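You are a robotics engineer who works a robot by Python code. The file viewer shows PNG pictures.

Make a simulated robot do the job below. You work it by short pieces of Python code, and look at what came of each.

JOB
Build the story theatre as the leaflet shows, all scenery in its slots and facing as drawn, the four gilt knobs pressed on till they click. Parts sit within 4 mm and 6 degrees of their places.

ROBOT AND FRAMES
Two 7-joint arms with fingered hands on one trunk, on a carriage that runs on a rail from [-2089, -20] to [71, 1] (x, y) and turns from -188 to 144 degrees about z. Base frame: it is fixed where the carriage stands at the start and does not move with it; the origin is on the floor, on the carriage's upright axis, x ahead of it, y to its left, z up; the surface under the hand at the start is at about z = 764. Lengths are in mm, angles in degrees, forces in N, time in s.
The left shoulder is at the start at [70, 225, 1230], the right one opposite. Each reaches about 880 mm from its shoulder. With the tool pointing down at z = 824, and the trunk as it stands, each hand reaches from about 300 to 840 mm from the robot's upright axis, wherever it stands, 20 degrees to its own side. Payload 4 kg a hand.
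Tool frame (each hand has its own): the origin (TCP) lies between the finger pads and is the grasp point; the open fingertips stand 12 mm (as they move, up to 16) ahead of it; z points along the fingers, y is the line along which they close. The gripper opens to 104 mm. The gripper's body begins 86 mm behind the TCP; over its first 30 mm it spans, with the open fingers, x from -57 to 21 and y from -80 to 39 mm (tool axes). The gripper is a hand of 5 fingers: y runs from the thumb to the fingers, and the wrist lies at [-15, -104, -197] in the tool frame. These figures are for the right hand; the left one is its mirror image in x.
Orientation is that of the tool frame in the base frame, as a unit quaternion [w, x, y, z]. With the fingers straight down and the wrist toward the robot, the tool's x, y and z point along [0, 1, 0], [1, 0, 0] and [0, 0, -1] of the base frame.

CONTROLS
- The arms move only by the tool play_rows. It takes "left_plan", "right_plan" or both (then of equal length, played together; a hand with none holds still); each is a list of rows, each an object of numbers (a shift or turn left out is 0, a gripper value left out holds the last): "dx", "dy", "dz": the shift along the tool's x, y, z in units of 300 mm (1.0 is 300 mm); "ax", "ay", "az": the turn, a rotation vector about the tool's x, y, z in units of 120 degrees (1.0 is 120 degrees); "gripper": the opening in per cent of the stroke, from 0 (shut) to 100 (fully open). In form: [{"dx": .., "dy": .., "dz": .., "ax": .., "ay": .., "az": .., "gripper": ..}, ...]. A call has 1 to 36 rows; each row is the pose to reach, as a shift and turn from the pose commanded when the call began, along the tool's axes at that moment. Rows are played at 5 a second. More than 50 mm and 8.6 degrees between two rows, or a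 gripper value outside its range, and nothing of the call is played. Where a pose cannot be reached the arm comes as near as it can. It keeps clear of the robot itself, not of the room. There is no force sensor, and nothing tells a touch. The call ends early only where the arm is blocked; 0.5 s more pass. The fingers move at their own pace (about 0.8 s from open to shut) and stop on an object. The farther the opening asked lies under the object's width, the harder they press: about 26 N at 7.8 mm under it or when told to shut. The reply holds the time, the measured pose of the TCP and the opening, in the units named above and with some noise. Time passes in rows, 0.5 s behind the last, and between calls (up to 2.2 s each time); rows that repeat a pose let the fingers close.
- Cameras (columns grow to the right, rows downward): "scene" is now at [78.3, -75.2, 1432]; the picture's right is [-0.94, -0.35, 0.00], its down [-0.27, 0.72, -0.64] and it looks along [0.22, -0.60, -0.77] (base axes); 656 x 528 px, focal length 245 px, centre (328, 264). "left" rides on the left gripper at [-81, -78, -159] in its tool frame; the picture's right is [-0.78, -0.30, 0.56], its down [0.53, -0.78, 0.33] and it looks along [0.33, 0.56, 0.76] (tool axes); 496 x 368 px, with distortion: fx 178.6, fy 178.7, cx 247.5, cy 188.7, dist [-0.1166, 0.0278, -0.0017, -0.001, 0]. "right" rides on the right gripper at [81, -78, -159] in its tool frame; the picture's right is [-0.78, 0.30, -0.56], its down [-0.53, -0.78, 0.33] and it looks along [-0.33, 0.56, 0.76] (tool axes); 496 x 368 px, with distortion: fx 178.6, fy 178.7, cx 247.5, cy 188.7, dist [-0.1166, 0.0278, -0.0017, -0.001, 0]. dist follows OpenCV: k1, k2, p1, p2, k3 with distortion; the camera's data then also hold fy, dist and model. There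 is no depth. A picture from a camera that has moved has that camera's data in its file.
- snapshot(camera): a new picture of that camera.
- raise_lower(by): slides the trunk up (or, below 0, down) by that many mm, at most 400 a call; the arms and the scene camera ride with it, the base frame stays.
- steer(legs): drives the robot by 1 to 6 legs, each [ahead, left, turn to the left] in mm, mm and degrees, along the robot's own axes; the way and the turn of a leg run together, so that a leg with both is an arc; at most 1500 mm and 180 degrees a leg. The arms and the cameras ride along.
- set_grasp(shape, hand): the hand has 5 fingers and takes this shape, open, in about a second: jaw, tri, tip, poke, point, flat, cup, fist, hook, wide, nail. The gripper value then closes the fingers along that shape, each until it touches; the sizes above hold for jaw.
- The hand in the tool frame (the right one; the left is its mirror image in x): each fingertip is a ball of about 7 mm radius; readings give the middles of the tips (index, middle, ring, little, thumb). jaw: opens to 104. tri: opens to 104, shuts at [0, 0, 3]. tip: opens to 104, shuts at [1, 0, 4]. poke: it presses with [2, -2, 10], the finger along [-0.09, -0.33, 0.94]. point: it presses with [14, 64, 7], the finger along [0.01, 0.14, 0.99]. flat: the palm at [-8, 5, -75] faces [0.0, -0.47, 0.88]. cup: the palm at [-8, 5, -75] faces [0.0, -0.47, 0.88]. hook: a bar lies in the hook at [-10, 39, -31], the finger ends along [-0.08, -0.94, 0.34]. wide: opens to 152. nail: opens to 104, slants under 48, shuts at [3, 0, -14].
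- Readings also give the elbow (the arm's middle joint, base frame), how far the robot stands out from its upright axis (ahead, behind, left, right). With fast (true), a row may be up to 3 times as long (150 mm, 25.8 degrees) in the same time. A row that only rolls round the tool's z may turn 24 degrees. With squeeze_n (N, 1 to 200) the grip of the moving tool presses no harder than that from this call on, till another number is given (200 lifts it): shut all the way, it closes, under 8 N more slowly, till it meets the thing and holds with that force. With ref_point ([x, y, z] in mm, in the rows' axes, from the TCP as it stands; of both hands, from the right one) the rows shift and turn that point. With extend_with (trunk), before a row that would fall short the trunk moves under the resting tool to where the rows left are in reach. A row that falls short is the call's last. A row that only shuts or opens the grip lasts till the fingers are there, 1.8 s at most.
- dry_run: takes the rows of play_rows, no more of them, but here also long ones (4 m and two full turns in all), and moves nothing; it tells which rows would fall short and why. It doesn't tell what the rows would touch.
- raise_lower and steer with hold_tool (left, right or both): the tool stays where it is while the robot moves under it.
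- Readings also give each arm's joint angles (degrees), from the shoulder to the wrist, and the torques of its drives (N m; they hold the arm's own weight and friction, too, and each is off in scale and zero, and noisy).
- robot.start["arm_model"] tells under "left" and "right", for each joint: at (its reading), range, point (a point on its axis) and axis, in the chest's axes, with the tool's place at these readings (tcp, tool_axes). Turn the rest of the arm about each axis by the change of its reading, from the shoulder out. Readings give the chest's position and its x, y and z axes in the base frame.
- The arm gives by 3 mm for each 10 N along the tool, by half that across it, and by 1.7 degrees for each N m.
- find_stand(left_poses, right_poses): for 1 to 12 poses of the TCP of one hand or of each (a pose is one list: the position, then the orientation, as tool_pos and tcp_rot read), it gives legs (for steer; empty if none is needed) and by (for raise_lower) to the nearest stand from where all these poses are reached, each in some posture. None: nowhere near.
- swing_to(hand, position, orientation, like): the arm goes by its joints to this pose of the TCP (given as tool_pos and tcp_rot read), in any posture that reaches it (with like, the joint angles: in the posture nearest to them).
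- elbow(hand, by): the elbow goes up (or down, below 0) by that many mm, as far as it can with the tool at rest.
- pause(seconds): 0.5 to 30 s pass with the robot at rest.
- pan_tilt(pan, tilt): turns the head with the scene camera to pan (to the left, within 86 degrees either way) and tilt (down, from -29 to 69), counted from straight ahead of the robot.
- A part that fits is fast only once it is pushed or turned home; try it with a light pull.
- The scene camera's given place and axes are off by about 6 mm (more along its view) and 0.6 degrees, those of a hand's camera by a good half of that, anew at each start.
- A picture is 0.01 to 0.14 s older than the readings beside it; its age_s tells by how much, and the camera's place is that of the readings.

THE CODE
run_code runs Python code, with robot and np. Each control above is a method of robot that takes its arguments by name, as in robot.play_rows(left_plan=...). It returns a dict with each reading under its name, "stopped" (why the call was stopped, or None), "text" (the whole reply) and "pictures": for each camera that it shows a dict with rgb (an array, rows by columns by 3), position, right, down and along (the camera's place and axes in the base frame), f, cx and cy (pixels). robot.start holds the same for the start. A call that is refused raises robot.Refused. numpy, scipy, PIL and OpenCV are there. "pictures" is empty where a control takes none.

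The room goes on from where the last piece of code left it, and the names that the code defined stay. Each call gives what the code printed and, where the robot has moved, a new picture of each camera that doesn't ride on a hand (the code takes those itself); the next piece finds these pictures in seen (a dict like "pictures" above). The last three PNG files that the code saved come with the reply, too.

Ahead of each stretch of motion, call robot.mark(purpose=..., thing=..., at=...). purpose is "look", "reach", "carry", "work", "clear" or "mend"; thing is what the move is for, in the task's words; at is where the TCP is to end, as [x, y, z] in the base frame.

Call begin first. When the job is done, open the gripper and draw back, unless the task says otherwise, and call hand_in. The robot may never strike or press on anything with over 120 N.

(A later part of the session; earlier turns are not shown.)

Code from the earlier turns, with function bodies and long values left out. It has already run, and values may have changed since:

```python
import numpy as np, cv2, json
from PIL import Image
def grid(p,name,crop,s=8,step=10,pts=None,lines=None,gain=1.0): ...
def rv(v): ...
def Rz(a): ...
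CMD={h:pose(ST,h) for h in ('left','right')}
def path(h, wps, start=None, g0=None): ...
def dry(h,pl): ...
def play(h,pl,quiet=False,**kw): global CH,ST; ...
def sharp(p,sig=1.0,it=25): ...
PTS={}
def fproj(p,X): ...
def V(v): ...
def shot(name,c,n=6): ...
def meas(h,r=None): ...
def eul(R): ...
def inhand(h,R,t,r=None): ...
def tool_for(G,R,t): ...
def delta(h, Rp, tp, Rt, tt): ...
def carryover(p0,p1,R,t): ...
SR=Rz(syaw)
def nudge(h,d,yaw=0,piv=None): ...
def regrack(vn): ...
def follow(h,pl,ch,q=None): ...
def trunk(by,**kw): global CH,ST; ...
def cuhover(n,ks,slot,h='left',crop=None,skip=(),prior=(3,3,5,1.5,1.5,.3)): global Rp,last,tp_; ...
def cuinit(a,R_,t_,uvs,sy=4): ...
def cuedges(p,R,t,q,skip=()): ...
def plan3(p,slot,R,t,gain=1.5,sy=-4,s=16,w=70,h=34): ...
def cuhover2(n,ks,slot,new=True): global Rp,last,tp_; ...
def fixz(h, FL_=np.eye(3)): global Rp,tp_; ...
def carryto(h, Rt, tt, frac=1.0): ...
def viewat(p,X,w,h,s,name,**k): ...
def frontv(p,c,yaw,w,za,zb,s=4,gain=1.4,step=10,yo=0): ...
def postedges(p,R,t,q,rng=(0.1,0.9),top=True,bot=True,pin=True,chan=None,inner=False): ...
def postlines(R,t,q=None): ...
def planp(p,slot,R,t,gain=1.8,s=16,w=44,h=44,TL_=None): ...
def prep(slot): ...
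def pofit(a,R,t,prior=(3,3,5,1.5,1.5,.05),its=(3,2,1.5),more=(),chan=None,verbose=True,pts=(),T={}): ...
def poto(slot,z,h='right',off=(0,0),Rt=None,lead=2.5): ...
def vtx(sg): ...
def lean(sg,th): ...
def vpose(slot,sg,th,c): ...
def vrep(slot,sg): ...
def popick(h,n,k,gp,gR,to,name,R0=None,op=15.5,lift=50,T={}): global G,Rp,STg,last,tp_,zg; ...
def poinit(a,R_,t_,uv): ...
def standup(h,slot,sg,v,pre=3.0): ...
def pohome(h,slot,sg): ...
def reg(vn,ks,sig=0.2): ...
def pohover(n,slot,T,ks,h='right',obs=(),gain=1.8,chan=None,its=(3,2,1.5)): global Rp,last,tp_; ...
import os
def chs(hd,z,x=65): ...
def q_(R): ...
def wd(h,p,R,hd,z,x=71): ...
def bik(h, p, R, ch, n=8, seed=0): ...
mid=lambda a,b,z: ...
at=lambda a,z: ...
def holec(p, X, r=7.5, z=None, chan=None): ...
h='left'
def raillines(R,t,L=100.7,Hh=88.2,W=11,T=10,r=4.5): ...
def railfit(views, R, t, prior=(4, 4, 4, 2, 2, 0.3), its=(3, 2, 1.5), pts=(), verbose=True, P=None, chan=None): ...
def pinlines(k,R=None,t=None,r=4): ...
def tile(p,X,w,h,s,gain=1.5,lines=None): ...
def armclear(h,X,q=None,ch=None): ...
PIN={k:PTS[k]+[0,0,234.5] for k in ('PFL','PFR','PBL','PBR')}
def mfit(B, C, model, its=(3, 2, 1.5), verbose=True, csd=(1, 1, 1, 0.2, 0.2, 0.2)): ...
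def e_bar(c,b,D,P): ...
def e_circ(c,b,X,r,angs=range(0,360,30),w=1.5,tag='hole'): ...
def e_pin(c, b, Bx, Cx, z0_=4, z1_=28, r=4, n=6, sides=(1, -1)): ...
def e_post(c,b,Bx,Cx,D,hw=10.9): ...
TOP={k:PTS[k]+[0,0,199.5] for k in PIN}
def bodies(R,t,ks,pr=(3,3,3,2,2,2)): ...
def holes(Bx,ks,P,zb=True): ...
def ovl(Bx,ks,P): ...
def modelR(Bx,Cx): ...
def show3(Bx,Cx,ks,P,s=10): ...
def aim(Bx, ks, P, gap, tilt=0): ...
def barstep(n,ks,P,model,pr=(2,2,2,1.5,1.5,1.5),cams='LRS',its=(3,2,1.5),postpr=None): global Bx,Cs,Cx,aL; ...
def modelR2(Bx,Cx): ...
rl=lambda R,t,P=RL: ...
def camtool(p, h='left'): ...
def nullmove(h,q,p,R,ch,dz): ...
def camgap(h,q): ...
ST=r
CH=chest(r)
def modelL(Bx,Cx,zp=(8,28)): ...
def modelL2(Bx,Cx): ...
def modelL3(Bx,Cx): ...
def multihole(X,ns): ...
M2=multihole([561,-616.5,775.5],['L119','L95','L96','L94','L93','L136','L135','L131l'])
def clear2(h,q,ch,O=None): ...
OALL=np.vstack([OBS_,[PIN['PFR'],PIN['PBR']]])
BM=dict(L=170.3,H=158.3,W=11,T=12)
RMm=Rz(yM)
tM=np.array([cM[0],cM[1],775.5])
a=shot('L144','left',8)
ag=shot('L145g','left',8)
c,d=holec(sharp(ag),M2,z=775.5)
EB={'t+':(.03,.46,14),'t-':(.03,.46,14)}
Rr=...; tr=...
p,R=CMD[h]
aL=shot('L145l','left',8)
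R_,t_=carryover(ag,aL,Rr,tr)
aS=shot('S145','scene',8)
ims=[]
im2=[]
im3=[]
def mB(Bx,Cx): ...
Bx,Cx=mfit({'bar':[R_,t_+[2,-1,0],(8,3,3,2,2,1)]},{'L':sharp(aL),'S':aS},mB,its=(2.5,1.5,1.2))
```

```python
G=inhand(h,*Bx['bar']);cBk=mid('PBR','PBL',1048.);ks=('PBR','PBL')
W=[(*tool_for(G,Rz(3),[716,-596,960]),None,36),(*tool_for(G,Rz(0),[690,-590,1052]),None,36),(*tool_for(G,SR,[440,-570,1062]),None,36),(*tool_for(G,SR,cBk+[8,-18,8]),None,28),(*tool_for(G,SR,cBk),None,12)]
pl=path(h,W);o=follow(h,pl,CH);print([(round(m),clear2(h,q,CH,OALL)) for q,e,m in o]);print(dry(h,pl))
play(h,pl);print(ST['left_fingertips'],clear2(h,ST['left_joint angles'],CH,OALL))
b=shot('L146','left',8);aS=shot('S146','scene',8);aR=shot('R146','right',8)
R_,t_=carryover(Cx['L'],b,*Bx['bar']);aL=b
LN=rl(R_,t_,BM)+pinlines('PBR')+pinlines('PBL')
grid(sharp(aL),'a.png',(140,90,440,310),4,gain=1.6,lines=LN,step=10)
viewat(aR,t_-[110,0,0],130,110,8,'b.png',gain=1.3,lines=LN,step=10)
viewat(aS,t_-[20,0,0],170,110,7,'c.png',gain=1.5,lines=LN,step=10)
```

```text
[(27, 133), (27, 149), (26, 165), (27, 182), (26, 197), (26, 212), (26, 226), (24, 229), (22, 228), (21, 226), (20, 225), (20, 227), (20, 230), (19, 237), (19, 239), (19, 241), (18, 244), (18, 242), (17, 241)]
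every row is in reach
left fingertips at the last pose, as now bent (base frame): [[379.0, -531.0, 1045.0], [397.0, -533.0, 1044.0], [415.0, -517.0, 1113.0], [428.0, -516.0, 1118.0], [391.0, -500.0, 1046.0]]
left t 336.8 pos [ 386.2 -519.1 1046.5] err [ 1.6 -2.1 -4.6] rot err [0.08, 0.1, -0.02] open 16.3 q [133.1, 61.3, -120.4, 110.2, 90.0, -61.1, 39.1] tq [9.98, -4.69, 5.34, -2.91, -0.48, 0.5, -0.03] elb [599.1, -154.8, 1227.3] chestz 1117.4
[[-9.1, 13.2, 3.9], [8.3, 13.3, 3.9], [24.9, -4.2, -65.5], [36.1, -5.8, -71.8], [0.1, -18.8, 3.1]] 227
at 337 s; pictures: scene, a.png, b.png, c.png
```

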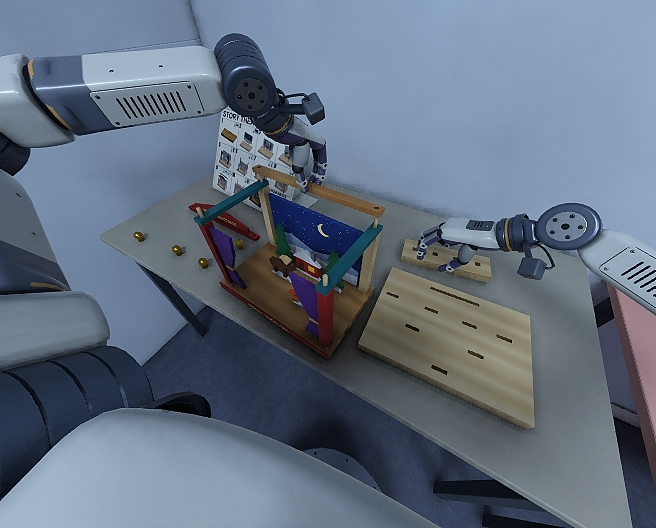

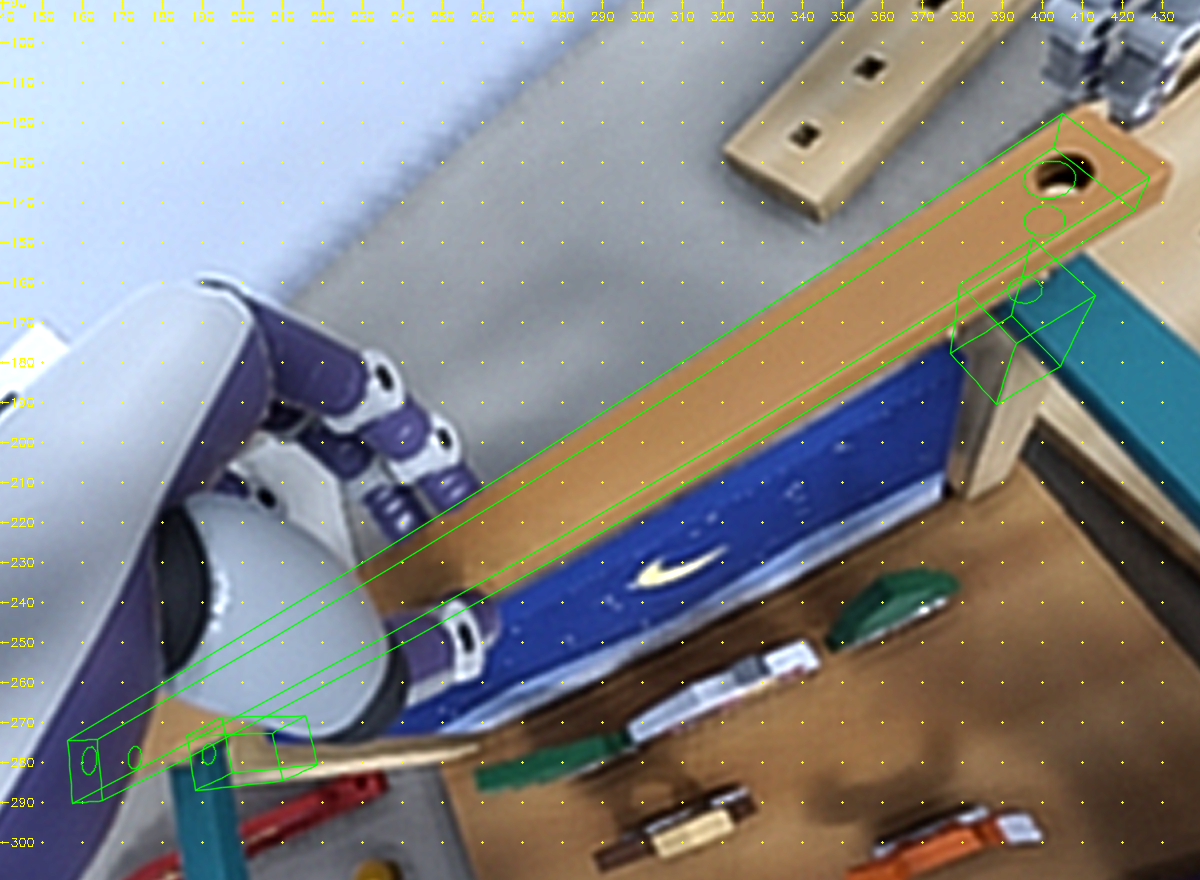

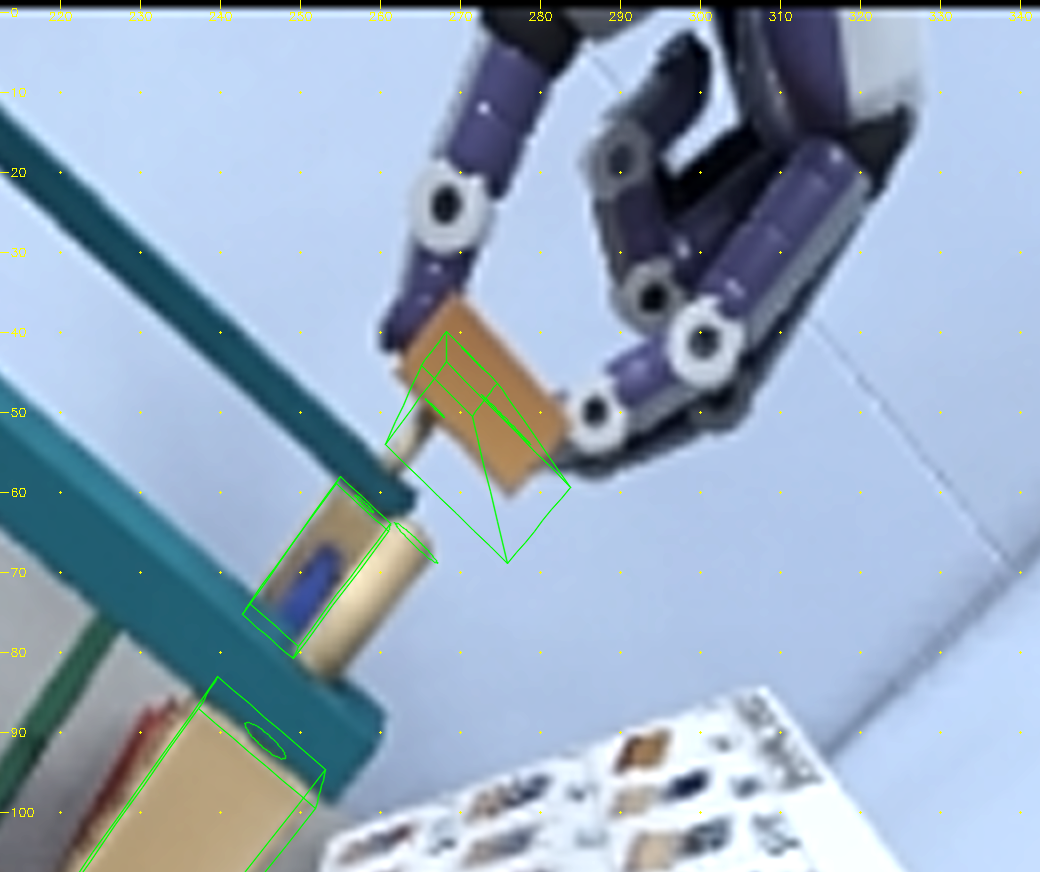

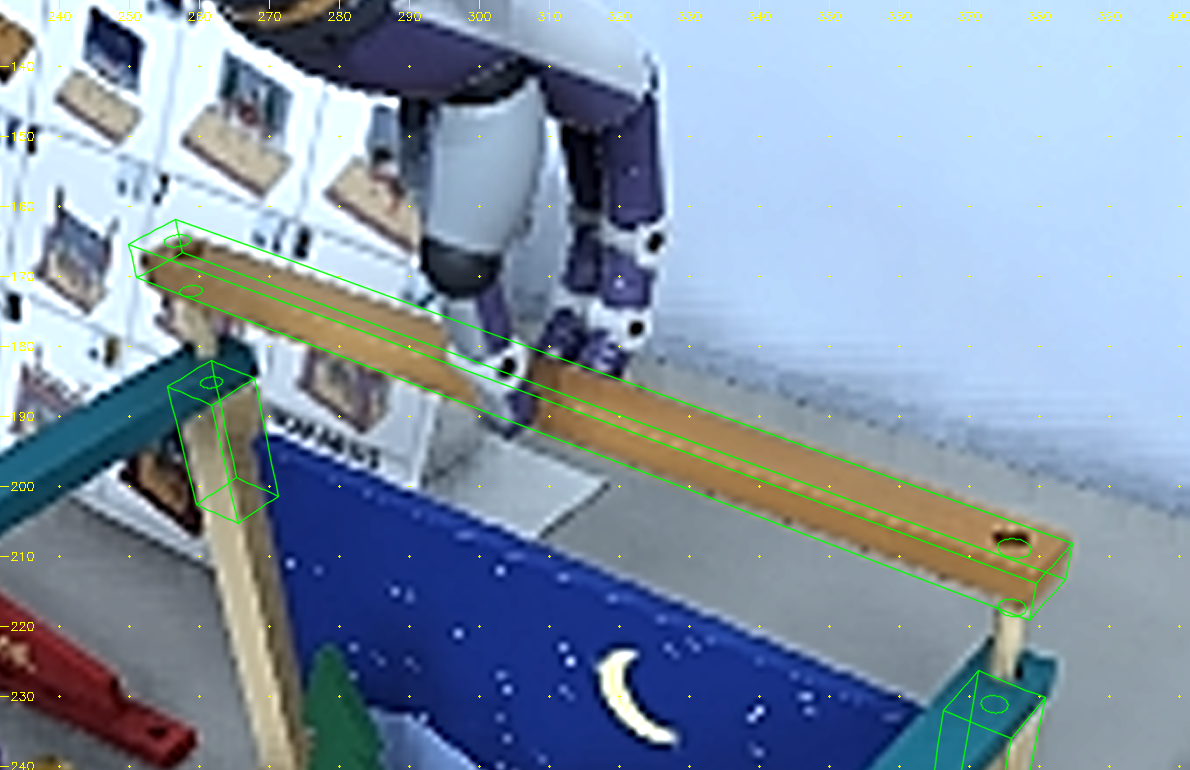

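```python
ZO=np.array([0,0,199.5])
def e_pin(c,b,Bx,Cx,z0_=4,z1_=28,r=4,n=6,sides=(1,-1),w=2,chan=None):
    R,t=Bx[b];v=R.T@(np.array(Cx[c]['position'])-t);u=np.array([-v[1],v[0],0]);u/=np.linalg.norm(u)
    return [(c,b,s*r*u+ZO+[0,0,z0_],s*r*u+ZO+[0,0,z1_],dict(n=n,t0=0,t1=1,tag='pin%+d'%s,w=w,chan=chan)) for s in sides]
def e_post(c,b,Bx,Cx,D,hw=10.9):
    R,t=Bx[b];v=R.T@(np.array(Cx[c]['position'])-t);X,Y=np.sign(v[0])*hw,np.sign(v[1])*hw
    E=dict(near=(X,Y),back=(X,-Y),far=(-X,Y))
    return [(c,b,(*E[k],199.5),(*E[k],0),dict(n=v[2],t0=v[0],t1=v[1],tag=k,chan=(v[3] if len(v)>3 else None))) for k,v in D.items()]
PO={k:SR.copy() for k in PIN}
def bodies(R,t,ks,pr=(3,3,3,2,2,2),ppr=(.7,.7,1,.4,.4,.3)):
    B={'bar':[R,t,pr]} if R is not None else {}
    for k in ks: B[k]=[PO[k],PTS[k],ppr]
    return B
tipof=lambda Bx,k,z=234.5:Bx[k][0]@[0,0,z]+Bx[k][1]
def holes(Bx,ks,P):
    R,t=Bx['bar'];print('bar eul',eul(SR.T@R),'centre',t);o=[]
    for s,k in zip((-1,1),ks):
        X=R@[s*P['H'],0,-P['T']]+t;o.append(SR.T@(X-tipof(Bx,k)));print(k,'hole bottom - pin tip',o[-1],' tip - nominal',SR.T@(tipof(Bx,k)-PIN[k]));PO[k]=Bx[k][0]
    return o
def ovl(Bx,ks,P):
    o=rl(*Bx['bar'],P) if 'bar' in Bx else []
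    for k in ks: o+=pinlines(k,*Bx[k])
    return o
def aim(Bx,ks,P,gap,tilt=0):
    A,B=[tipof(Bx,k) for k in ks];u=B-A;u[2]=0;R=Rz(np.degrees(np.arctan2(u[1],u[0])))@rv([0,-tilt,0])
    return R,(A+B)/2+[0,0,gap]+R@[0,0,P['T']]
WD=(1,0,-1)
def modelM(Bx,Cx,zp=(15,28)):
    m=e_bar('L','bar',{'t-':(.03,.46,12),'b+':(.1,.44,12),'et-':(.2,.8,4)},BM)+e_circ('L','bar',(-BM['H'],0,0),4.7)
    m+=e_post('L','PBR',Bx,Cx,dict(far=(.35,.9,6),back=(.15,.8,6)))+e_post('L','PBL',Bx,Cx,dict(far=(.15,.8,8)))
    m+=e_bar('R','bar',{'et-':(.15,.85,5),'eb-':(.15,.6,4),'v--':(.1,.5,3),'v-+':(.1,.6,0)},BM)
    m+=e_pin('R','PBR',Bx,Cx,*zp,sides=(-1,1))+e_post('R','PBR',Bx,Cx,dict(back=(.05,.6,8),far=(.05,.6,8)))+e_post('R','PBL',Bx,Cx,dict(back=(.03,.15,4),far=(.03,.15,0)))
    m+=e_bar('S','bar',{'t-':(.05,.42,8,WD),'b+':(.1,.45,8,WD),'t-2':(.68,.92,6,WD),'b+2':(.62,.88,6,WD),'eb-':(.2,.8,0),'v--':(.2,.8,3,WD)},BM)+e_circ('S','bar',(-BM['H'],0,0),4.6,w=1)
    m+=e_pin('S','PBR',Bx,Cx,*zp,w=1.5)+e_post('S','PBR',Bx,Cx,dict(back=(.15,.8,8)))+e_post('S','PBL',Bx,Cx,dict(far=(.15,.8,8)))
    return [e for e in m if e[4]['n']]
R0_=rv([0,1.4,0])@R_;PO['PBR']=rv([.7,-.2,0])@SR
Cs={'L':sharp(aL),'R':aR,'S':aS}
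Bx,Cx=mfit(bodies(R0_,t_,ks),Cs,modelM,its=(3,2,1.5,1.2));holes(Bx,ks,BM);show3(Bx,Cx,ks,BM)
```

```text
L:bar:t- 12 -0.11/0.10; L:bar:b+ 12 0.15/0.57; L:bar:et- 4 0.37/0.18; L:bar:hole 12 0.31/0.50; L:PBR:far 6 -0.12/0.36; L:PBR:back 4 0.62/0.37; L:PBL:far 8 -0.01/0.09; R:bar:et- 5 0.17/0.31; R:bar:eb- 4 -0.17/0.15; R:bar:v-- 3 0.04/0.21; R:PBR:pin-1 6 -0.06/0.04; R:PBR:pin+1 6 -0.03/0.07; R:PBR:back 8 -0.04/0.27; R:PBR:far 8 -0.05/0.10; R:PBL:back 4 -0.04/0.04; S:bar:t- 8 -0.02/0.06; S:bar:b+ 8 -0.08/0.05; S:bar:t-2 6 0.12/0.04; S:bar:b+2 6 -0.09/0.04; S:bar:v-- 3 -0.21/0.08; S:bar:hole 12 0.15/0.15; S:PBR:pin+1 6 0.32/0.05; S:PBR:pin-1 6 -0.44/0.14; S:PBR:back 8 -0.11/0.08; S:PBL:far 8 0.06/0.11
cams {'L': [-0.06, -0.59, -0.7, 0.04, -0.09, 0.02], 'R': [-0.39, -0.1, -0.01, -0.07, 0.02, -0.15], 'S': [-0.08, 0.36, 0.58, -0.08, 0.11, 0.14]}
bar eul [-1.2  5.1  2.2] centre [ 385.8 -515.8 1045.6]
PBR hole bottom - pin tip [ 2.7  4.3 13.3]  tip - nominal [-0.3  0.1 -0. ]
PBL hole bottom - pin tip [ 2.2 -1.7  1.1]  tip - nominal [-0.6  0.  -0. ]
at 337 s; pictures: a.png
```

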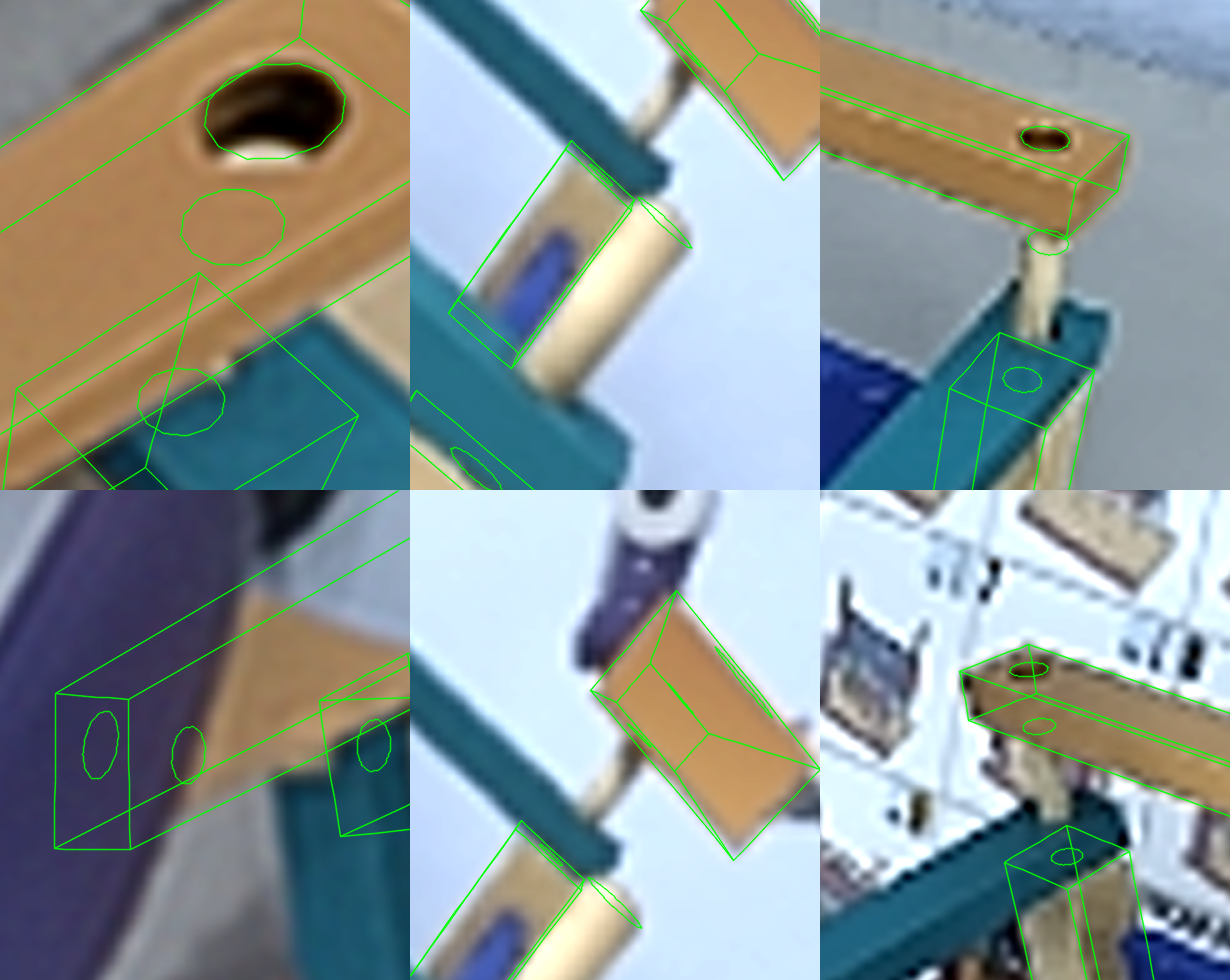

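```python
def barstep(n,ks,P,model,pr=(2,2,2,1.5,1.5,1.5),cams='LRS',its=(3,2,1.5,1.2),ppr=(.4,.4,1,.4,.4,.3)):
    global Bx,Cx,aL,Cs
    Cs0=Cs;Cs={}
    for c in cams:
        nm={'L':'left','R':'right','S':'scene'}[c];p=shot(c+n,nm,8);Cs[c]=sharp(p) if c=='L' else p
    R_,t_=carryover(Cs0['L'],Cs['L'],*Bx['bar'])
    Bx,Cx=mfit(bodies(R_,t_,ks,pr,ppr),Cs,model,its=its);o=holes(Bx,ks,P);show3(Bx,Cx,ks,P);return o
w=delta(h,*Bx['bar'],*aim(Bx,ks,BM,5));print(w[0]-CMD[h][0])
play(h,path(h,[((CMD[h][0]+w[0])/2+[0,0,2],w[1],None,5),(*w,None,4)]));print(ST['left_fingertips'])
o=barstep('147',ks,BM,modelM)
```

```text
[-2.9  0.  -1.8]
left t 337.8 pos [ 385.5 -518.4 1046.3] err [ 3.7 -1.5 -3. ] rot err [-0.22, -0.04, 0.09] open 16.4 q [133.7, 63.0, -120.9, 115.5, 80.9, -59.4, 46.0] tq [9.48, -5.27, 5.5, -2.97, -0.88, 0.55, 0.05] elb [605.1, -145.8, 1224.1] chestz 1117.4
[[-8.7, 13.7, 3.9], [8.8, 13.7, 4.0], [24.9, -4.2, -65.5], [37.0, -5.9, -70.8], [0.1, -18.8, 3.1]]
L:bar:t- 12 0.02/0.09; L:bar:b+ 12 -0.03/0.17; L:bar:et- 4 0.31/0.16; L:bar:hole 12 0.42/0.49; L:PBR:far 6 -0.47/0.51; L:PBR:back 6 0.75/0.61; L:PBL:far 8 -0.02/0.10; R:bar:et- 5 0.33/0.29; R:bar:eb- 4 -0.42/0.23; R:bar:v-- 3 0.05/0.04; R:PBR:pin-1 6 -0.11/0.49; R:PBR:pin+1 6 -0.05/0.07; R:PBR:back 8 0.03/0.30; R:PBR:far 8 -0.04/0.36; R:PBL:back 4 -0.02/0.32; S:bar:t- 8 0.02/0.06; S:bar:b+ 8 -0.14/0.06; S:bar:t-2 6 0.14/0.12; S:bar:b+2 6 -0.12/0.08; S:bar:v-- 3 -0.20/0.08; S:bar:hole 12 0.12/0.13; S:PBR:pin+1 6 0.29/0.28; S:PBR:pin-1 6 -0.58/0.43; S:PBR:back 8 -0.07/0.03; S:PBL:far 8 0.06/0.12
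cams {'L': [0.63, 1.08, 0.89, 0.11, -0.35, -0.24], 'R': [-0.5, -0.54, -0.53, -0.02, 0.09, -0.13], 'S': [-0.18, 0.44, 0.37, -0.02, 0.1, 0.11]}
bar eul [-0.3 -0.8 -0.7] centre [ 383.9 -518.2 1041.9]
PBR hole bottom - pin tip [ 1.  -1.3  1.3]  tip - nominal [ 0.2 -0.2 -0. ]
PBL hole bottom - pin tip [ 1.1 -3.4  5.4]  tip - nominal [-0.6  0.  -0. ]
at 338 s; pictures: scene, a.png
```

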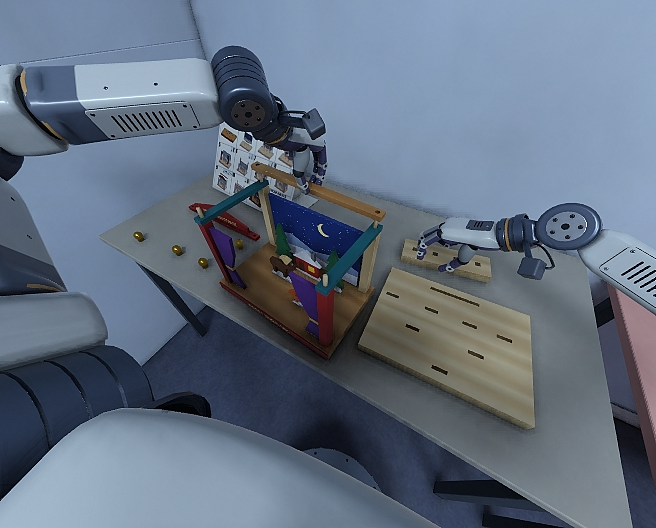

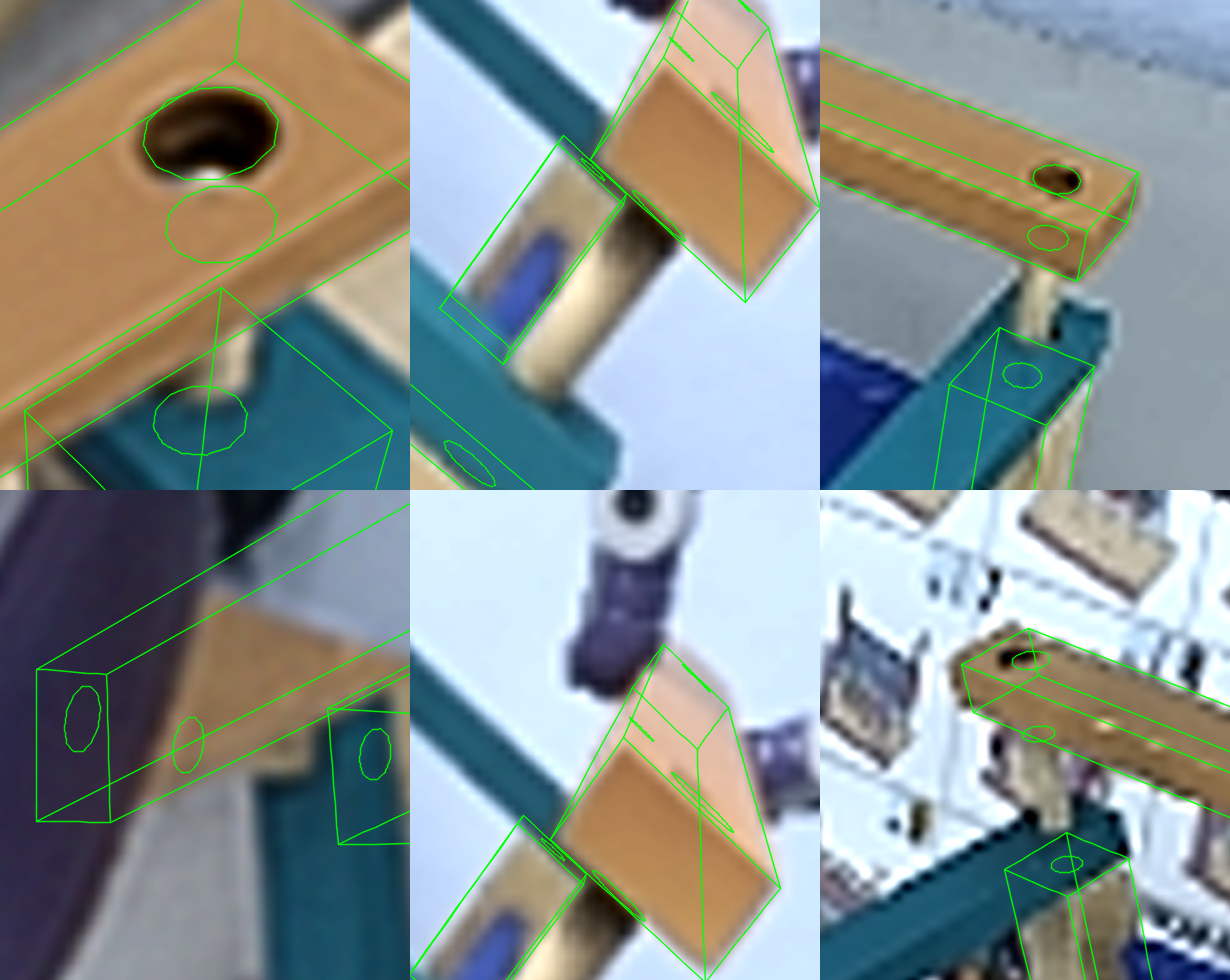

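```python
BM=dict(L=170.2,H=158.4,W=10.8,T=11.8)
def modelM2(Bx,Cx,zp=(15,28)):
    m=modelM(Bx,Cx,zp)
    m=[e for e in m if not(e[0]=='L' and e[1]=='PBR')]+e_pin('L','PBR',Bx,Cx,13,19,n=3,sides=(1,-1),w=1.5)
    m+=e_bar('R','bar',{'t+':(.03,.4,6),'t-':(.03,.4,6)},BM)+e_bar('L','bar',{'b+2':(.74,.88,4)},BM)
    m+=e_circ('S','bar',(BM['H'],0,0),4.6,w=1.5,tag='holeL')+e_bar('S','bar',{'v++':(.2,.8,3,WD),'et+':(.2,.8,3,WD)},BM)+e_pin('S','PBL',Bx,Cx,14,21,n=3,w=1.2)+e_post('S','PBL',Bx,Cx,dict(near=(.15,.8,6)))
    return m
Bx,Cx=mfit(bodies(*Bx['bar'],ks),Cs,modelM2,its=(2,1.5,1.2));holes(Bx,ks,BM);show3(Bx,Cx,ks,BM)
Image.fromarray(np.hstack([tile(Cs['S'],TOP['PBL']+[0,0,25],36,44,18,1.3),tile(Cs['R'],TOP['PBL']+[0,0,25],36,44,18,1.2)])).save('b.png');os.remove('t.png')
```

```text
L:bar:t- 12 -0.03/0.09; L:bar:b+ 12 0.01/0.14; L:bar:et- 4 0.50/0.15; L:bar:hole 12 0.47/0.54; L:PBL:far 8 0.04/0.08; R:bar:et- 5 0.13/0.16; R:bar:eb- 4 -0.20/0.19; R:bar:v-- 3 -0.13/0.04; R:PBR:pin-1 6 -0.09/0.48; R:PBR:pin+1 6 -0.04/0.07; R:PBR:back 8 0.02/0.31; R:PBR:far 8 -0.00/0.36; R:PBL:back 4 0.00/0.32; S:bar:t- 8 0.03/0.06; S:bar:b+ 8 -0.05/0.05; S:bar:t-2 6 0.22/0.07; S:bar:b+2 6 -0.08/0.09; S:bar:v-- 3 -0.25/0.06; S:bar:hole 12 0.16/0.14; S:PBR:pin+1 6 0.24/0.30; S:PBR:pin-1 6 -0.64/0.43; S:PBR:back 8 -0.04/0.03; S:PBL:far 8 0.04/0.11; L:PBR:pin+1 3 0.13/0.08; L:PBR:pin-1 1 -0.95/0.00; R:bar:t+ 5 0.36/0.38; R:bar:t- 6 -0.12/0.28; L:bar:b+2 1 0.15/0.00; S:bar:holeL 9 0.07/0.78; S:bar:v++ 3 0.01/0.05; S:bar:et+ 3 -0.04/0.09; S:PBL:pin+1 3 0.07/0.06; S:PBL:pin-1 2 -0.00/0.02; S:PBL:near 6 0.08/0.07
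cams {'L': [0.14, 0.69, -0.69, 0.08, -0.12, -0.06], 'R': [0.01, -0.82, -0.15, 0.08, 0.19, -0.17], 'S': [-0.35, 0.35, 0.44, -0.01, 0.04, 0.09]}
bar eul [ 0.4 -2.  -1.4] centre [ 383.8 -516.3 1043.6]
PBR hole bottom - pin tip [ 0.6 -1.2  1.5]  tip - nominal [ 0.4 -0.6 -0. ]
PBL hole bottom - pin tip [0.7 0.5 9. ]  tip - nominal [-0.2 -0.3 -0. ]
at 338 s; pictures: a.png, b.png
```

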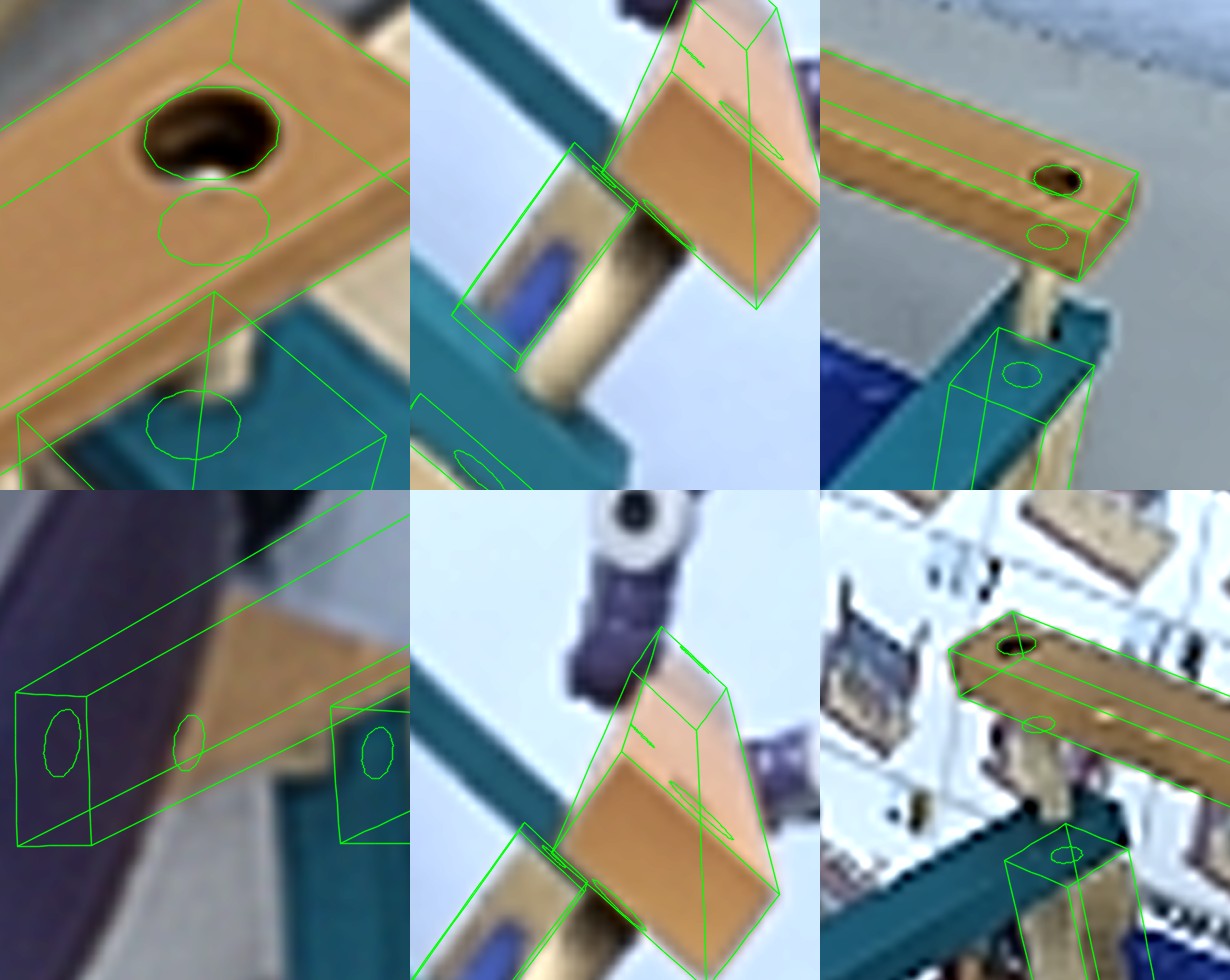

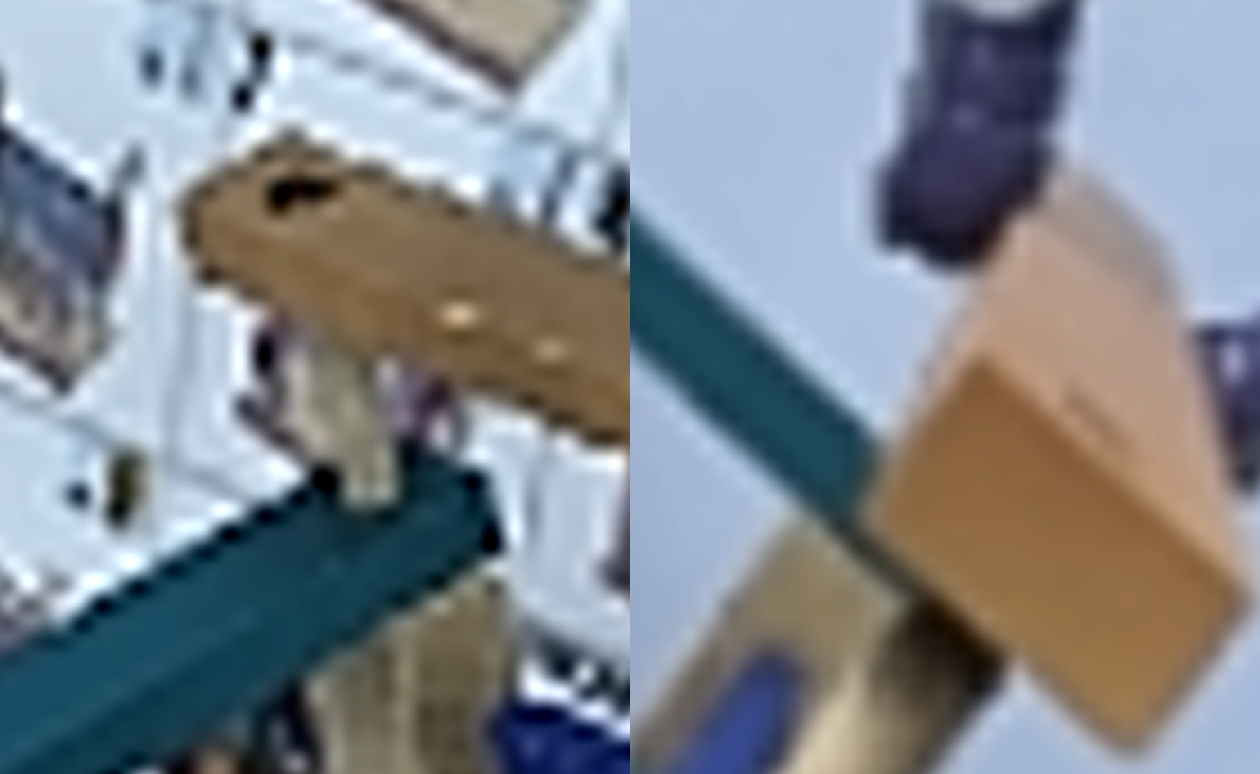

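```python
pvx=Bx['bar'][0]@[-BM['H'],0,0]+Bx['bar'][1]
play(h,path(h,[(*nudge(h,(-0.6,1.1,-0.8),-0.25,pvx),None,3),(*nudge(h,(-0.6,1.1,-5.5),-0.25,pvx),None,2.4)]));print(ST['left_fingertips'])
def modelM3(Bx,Cx): return [e for e in modelM2(Bx,Cx,zp=(15,23)) if not(e[0]=='L' and e[4]['tag'].startswith('pin'))]
o=barstep('148',ks,BM,modelM3)
```

```text
left t 338.8 pos [ 384.3 -517.5 1041.6] err [ 3.1 -1.  -2.2] rot err [-0.21, 0.07, 0.33] open 17.0 q [133.2, 63.3, -121.1, 116.0, 80.2, -59.0, 46.4] tq [9.87, -5.44, 5.24, -2.44, -0.79, 0.48, 0.03] elb [606.3, -147.8, 1224.9] chestz 1117.4
[[-8.7, 13.7, 3.9], [8.9, 14.0, 3.7], [24.9, -4.2, -65.5], [36.5, -5.7, -70.8], [0.1, -18.8, 3.1]]
L:bar:t- 12 -0.03/0.05; L:bar:b+ 12 -0.04/0.11; L:bar:et- 4 0.95/0.23; L:bar:hole 12 0.13/0.33; L:PBL:far 8 0.05/0.09; R:bar:et- 5 0.13/0.62; R:bar:eb- 4 -0.03/0.02; R:bar:v-- 3 -0.17/0.04; R:PBR:pin-1 6 -0.08/0.20; R:PBR:pin+1 6 -0.06/0.01; R:PBR:back 8 0.04/0.20; R:PBR:far 8 -0.07/0.23; R:PBL:back 3 -0.14/0.40; S:bar:t- 8 0.04/0.04; S:bar:b+ 8 -0.05/0.05; S:bar:t-2 6 0.19/0.06; S:bar:b+2 6 -0.15/0.03; S:bar:v-- 3 -0.26/0.05; S:bar:hole 12 0.46/0.33; S:PBR:pin+1 2 -0.61/0.27; S:PBR:pin-1 6 0.36/0.17; S:PBR:back 8 0.25/0.39; S:PBL:far 8 0.01/0.12; R:bar:t+ 6 0.07/0.25; R:bar:t- 6 -0.08/0.13; L:bar:b+2 1 0.29/0.00; S:bar:holeL 7 0.08/0.05; S:bar:v++ 3 0.02/0.08; S:bar:et+ 3 -0.06/0.03; S:PBL:pin+1 3 0.07/0.06; S:PBL:pin-1 2 0.01/0.00; S:PBL:near 6 0.05/0.09
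cams {'L': [-0.4, 0.02, 0.05, 0.14, -0.12, 0.09], 'R': [0.34, -0.1, -0.37, -0.09, 0.12, -0.11], 'S': [0.25, -0.12, -0.17, 0.01, -0.02, 0.1]}
bar eul [-0.1 -1.5 -2.6] centre [ 384.  -515.1 1038.7]
PBR hole bottom - pin tip [-2.8  0.7 -6.6]  tip - nominal [ 4.2  0.1 -0. ]
PBL hole bottom - pin tip [ 0.9 -0.2  7.5]  tip - nominal [-0.2  0.5 -0. ]
at 339 s; pictures: scene, a.png
```

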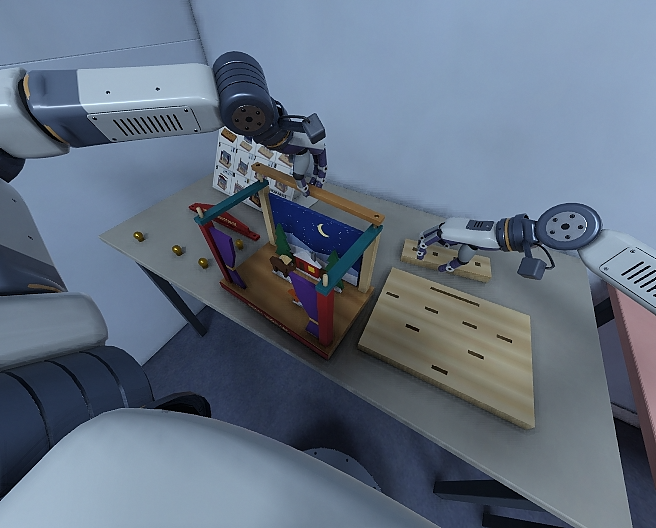

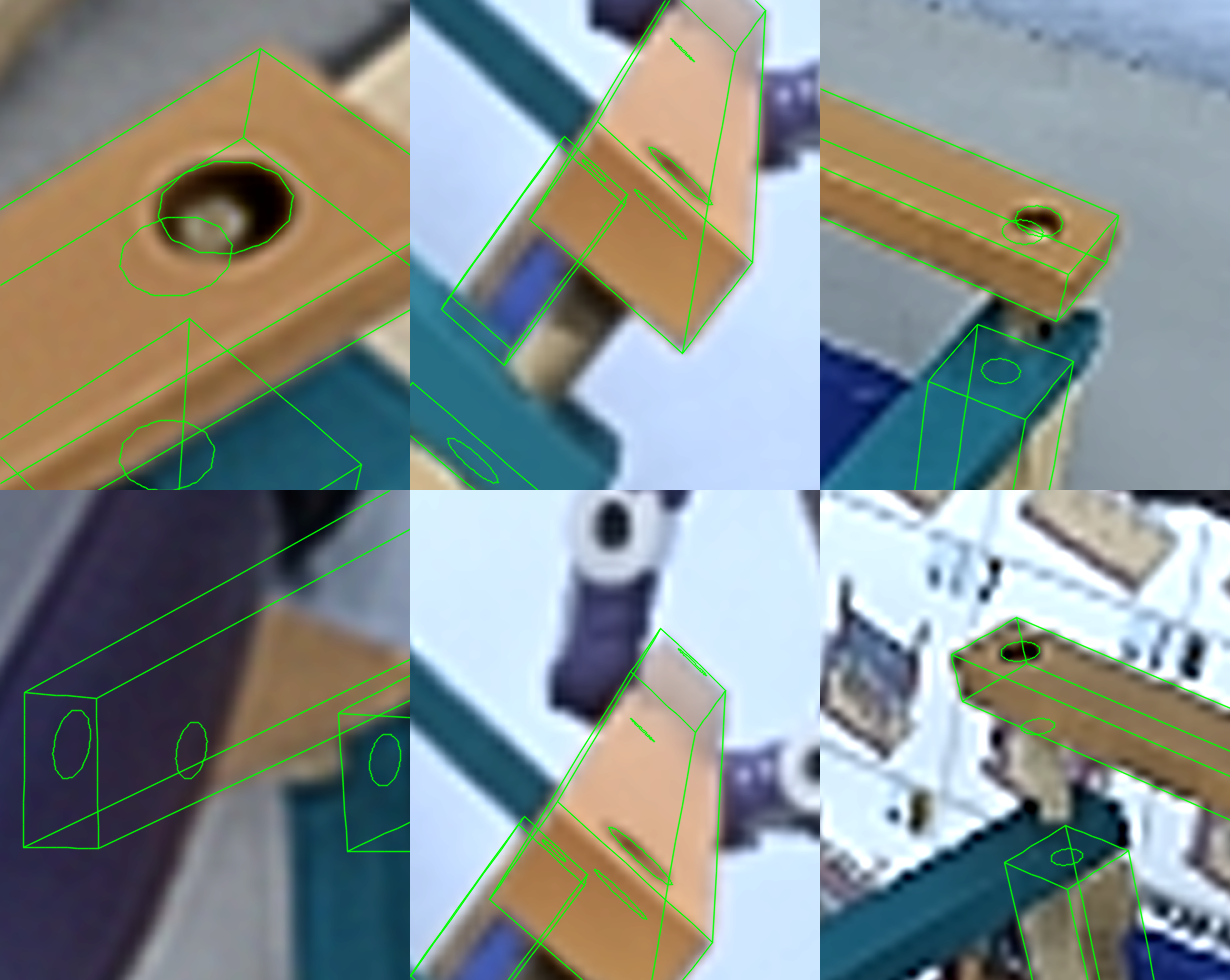

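```python
def pivot(h,d,rot,piv):
    p,R=CMD[h];pm=meas(h)[0];M=rv(SR@np.array(rot,float));return p+(piv+M@(pm-piv)-pm)+SR@np.array(d,float),M@R
pvx=Bx['bar'][0]@[-BM['H'],0,0]+Bx['bar'][1]
play(h,path(h,[(*pivot(h,(-0.6,0,-0.5),(1,0.9,0.04),pvx),None,1.6)]));print(ST['left_fingertips'])
PO['PBR']=SR.copy()
def modelM4(Bx,Cx): return [e for e in modelM3(Bx,Cx) if not(e[0]=='S' and e[1]=='PBR' and e[4]['tag'].startswith('pin'))]
o=barstep('149',ks,BM,modelM4)
```

```text
left t 339.7 pos [ 385.5 -518.1 1039.1] err [ 4.8 -1.6 -1.7] rot err [-0.22, -0.11, 0.16] open 16.5 q [132.7, 63.2, -121.0, 115.1, 81.6, -59.0, 45.5] tq [9.71, -4.43, 5.4, -2.13, -0.81, 0.49, -0.03] elb [604.0, -150.3, 1225.1] chestz 1117.4
[[-9.1, 12.8, 4.1], [8.9, 14.0, 3.7], [24.9, -4.2, -65.5], [36.5, -5.7, -70.8], [0.1, -18.8, 3.1]]
L:bar:t- 12 -0.01/0.06; L:bar:b+ 11 -0.03/0.15; L:bar:et- 4 1.02/0.19; L:bar:hole 12 0.07/0.22; L:PBL:far 8 0.01/0.05; R:bar:et- 5 0.15/0.16; R:bar:eb- 4 -0.24/0.17; R:bar:v-- 3 -0.25/0.03; R:PBR:pin-1 6 -0.08/0.13; R:PBR:pin+1 6 -0.01/0.08; R:PBR:back 8 -0.06/0.24; R:PBR:far 8 -0.03/0.11; R:PBL:back 4 0.23/0.75; S:bar:t- 8 0.02/0.05; S:bar:b+ 8 -0.11/0.06; S:bar:t-2 6 0.21/0.08; S:bar:b+2 6 -0.07/0.10; S:bar:v-- 3 -0.19/0.07; S:bar:hole 12 0.07/0.12; S:PBR:back 8 -0.05/0.06; S:PBL:far 8 0.03/0.12; R:bar:t+ 6 0.26/0.21; R:bar:t- 6 -0.07/0.18; L:bar:b+2 4 0.07/0.26; S:bar:holeL 5 0.17/0.33; S:bar:v++ 3 -0.11/0.05; S:bar:et+ 3 0.06/0.02; S:PBL:pin+1 3 0.09/0.13; S:PBL:pin-1 1 0.16/0.00; S:PBL:near 6 0.09/0.08
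cams {'L': [-1.1, -0.05, -0.25, 0.02, -0.05, -0.03], 'R': [0.12, -0.42, 0.03, -0.07, 0.07, -0.01], 'S': [-0.12, 0.27, 0.28, -0.03, 0.07, 0.12]}
bar eul [ 0.  -2.2 -0.7] centre [ 384.7 -514.7 1035.9]
PBR hole bottom - pin tip [ 0.2  0.5 -4.3]  tip - nominal [ 1.4  0.5 -0. ]
PBL hole bottom - pin tip [ 0.1  1.2 -0.4]  tip - nominal [ 1.  -0.3 -0. ]
at 340 s; pictures: scene, a.png
```

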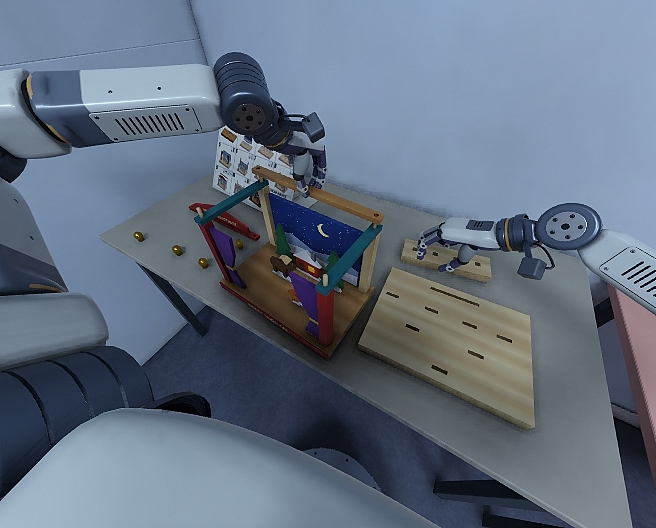

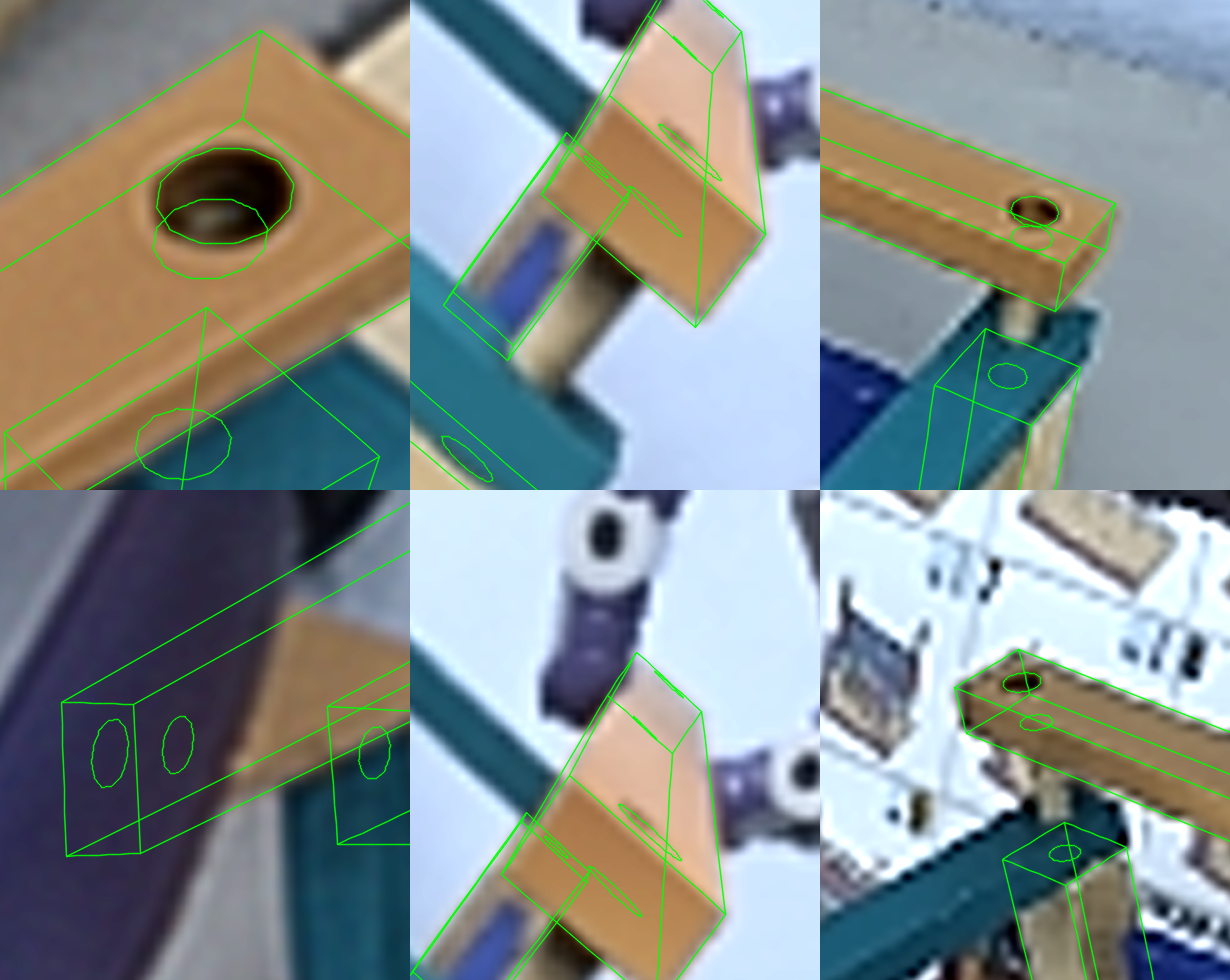

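```python
pvx=Bx['bar'][0]@[-BM['H'],0,0]+Bx['bar'][1]
play(h,path(h,[(*pivot(h,(-0.8,-0.2,-5),(1,0.2,-0.15),pvx),None,2)]));print(ST['left_fingertips'])
def modelM5(Bx,Cx): return [e for e in modelM4(Bx,Cx) if not(e[4]['tag'].startswith('pin') or e[4]['tag'].startswith('hole') and e[0]=='S')]
o=barstep('150',ks,BM,modelM5)
```

```text
left t 340.8 pos [ 385.5 -518.9 1034.3] err [ 5.6 -1.8 -0.9] rot err [-0.29, 0.28, -0.27] open 16.3 q [133.4, 62.4, -122.8, 114.4, 83.0, -57.7, 44.7] tq [9.98, -4.55, 5.26, -2.43, -0.7, 0.53, 0.02] elb [602.7, -149.2, 1225.1] chestz 1115.1
[[-9.1, 13.7, 4.1], [8.9, 14.0, 3.7], [24.9, -4.2, -65.5], [36.6, -5.3, -69.7], [0.1, -18.8, 3.1]]
L:bar:t- 12 -0.01/0.08; L:bar:b+ 7 0.40/0.40; L:bar:et- 4 1.04/0.28; L:bar:hole 12 0.14/0.23; L:PBL:far 8 0.00/0.08; R:bar:et- 5 0.22/0.70; R:bar:eb- 4 -0.11/0.15; R:bar:v-- 3 -0.14/0.02; R:PBR:back 8 0.03/0.11; R:PBR:far 8 -0.02/0.20; R:PBL:back 3 -0.09/0.67; S:bar:t- 8 0.08/0.03; S:bar:b+ 8 -0.09/0.04; S:bar:t-2 6 0.10/0.07; S:bar:b+2 6 -0.09/0.21; S:bar:v-- 3 -0.06/0.07; S:PBR:back 8 -0.07/0.12; S:PBL:far 8 0.02/0.11; R:bar:t+ 5 0.20/0.27; R:bar:t- 5 -0.12/0.27; L:bar:b+2 3 -0.16/0.18; S:bar:v++ 3 -0.06/0.04; S:bar:et+ 3 -0.12/0.08; S:PBL:near 6 0.02/0.06
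cams {'L': [-0.95, 0.16, -0.89, 0.06, -0.02, 0.04], 'R': [0.22, -0.31, 0.54, 0.1, 0.02, -0.14], 'S': [-0.03, 0.38, 0.46, -0.09, -0.01, 0.1]}
bar eul [ 0.1 -0.9  0.6] centre [ 382.9 -516.3 1031.7]
PBR hole bottom - pin tip [-1.6 -1.5 -5. ]  tip - nominal [ 1.2  0.9 -0. ]
PBL hole bottom - pin tip [-1.3  0.4 -8.3]  tip - nominal [ 0.5 -0.9 -0. ]
at 341 s; pictures: scene, a.png
```

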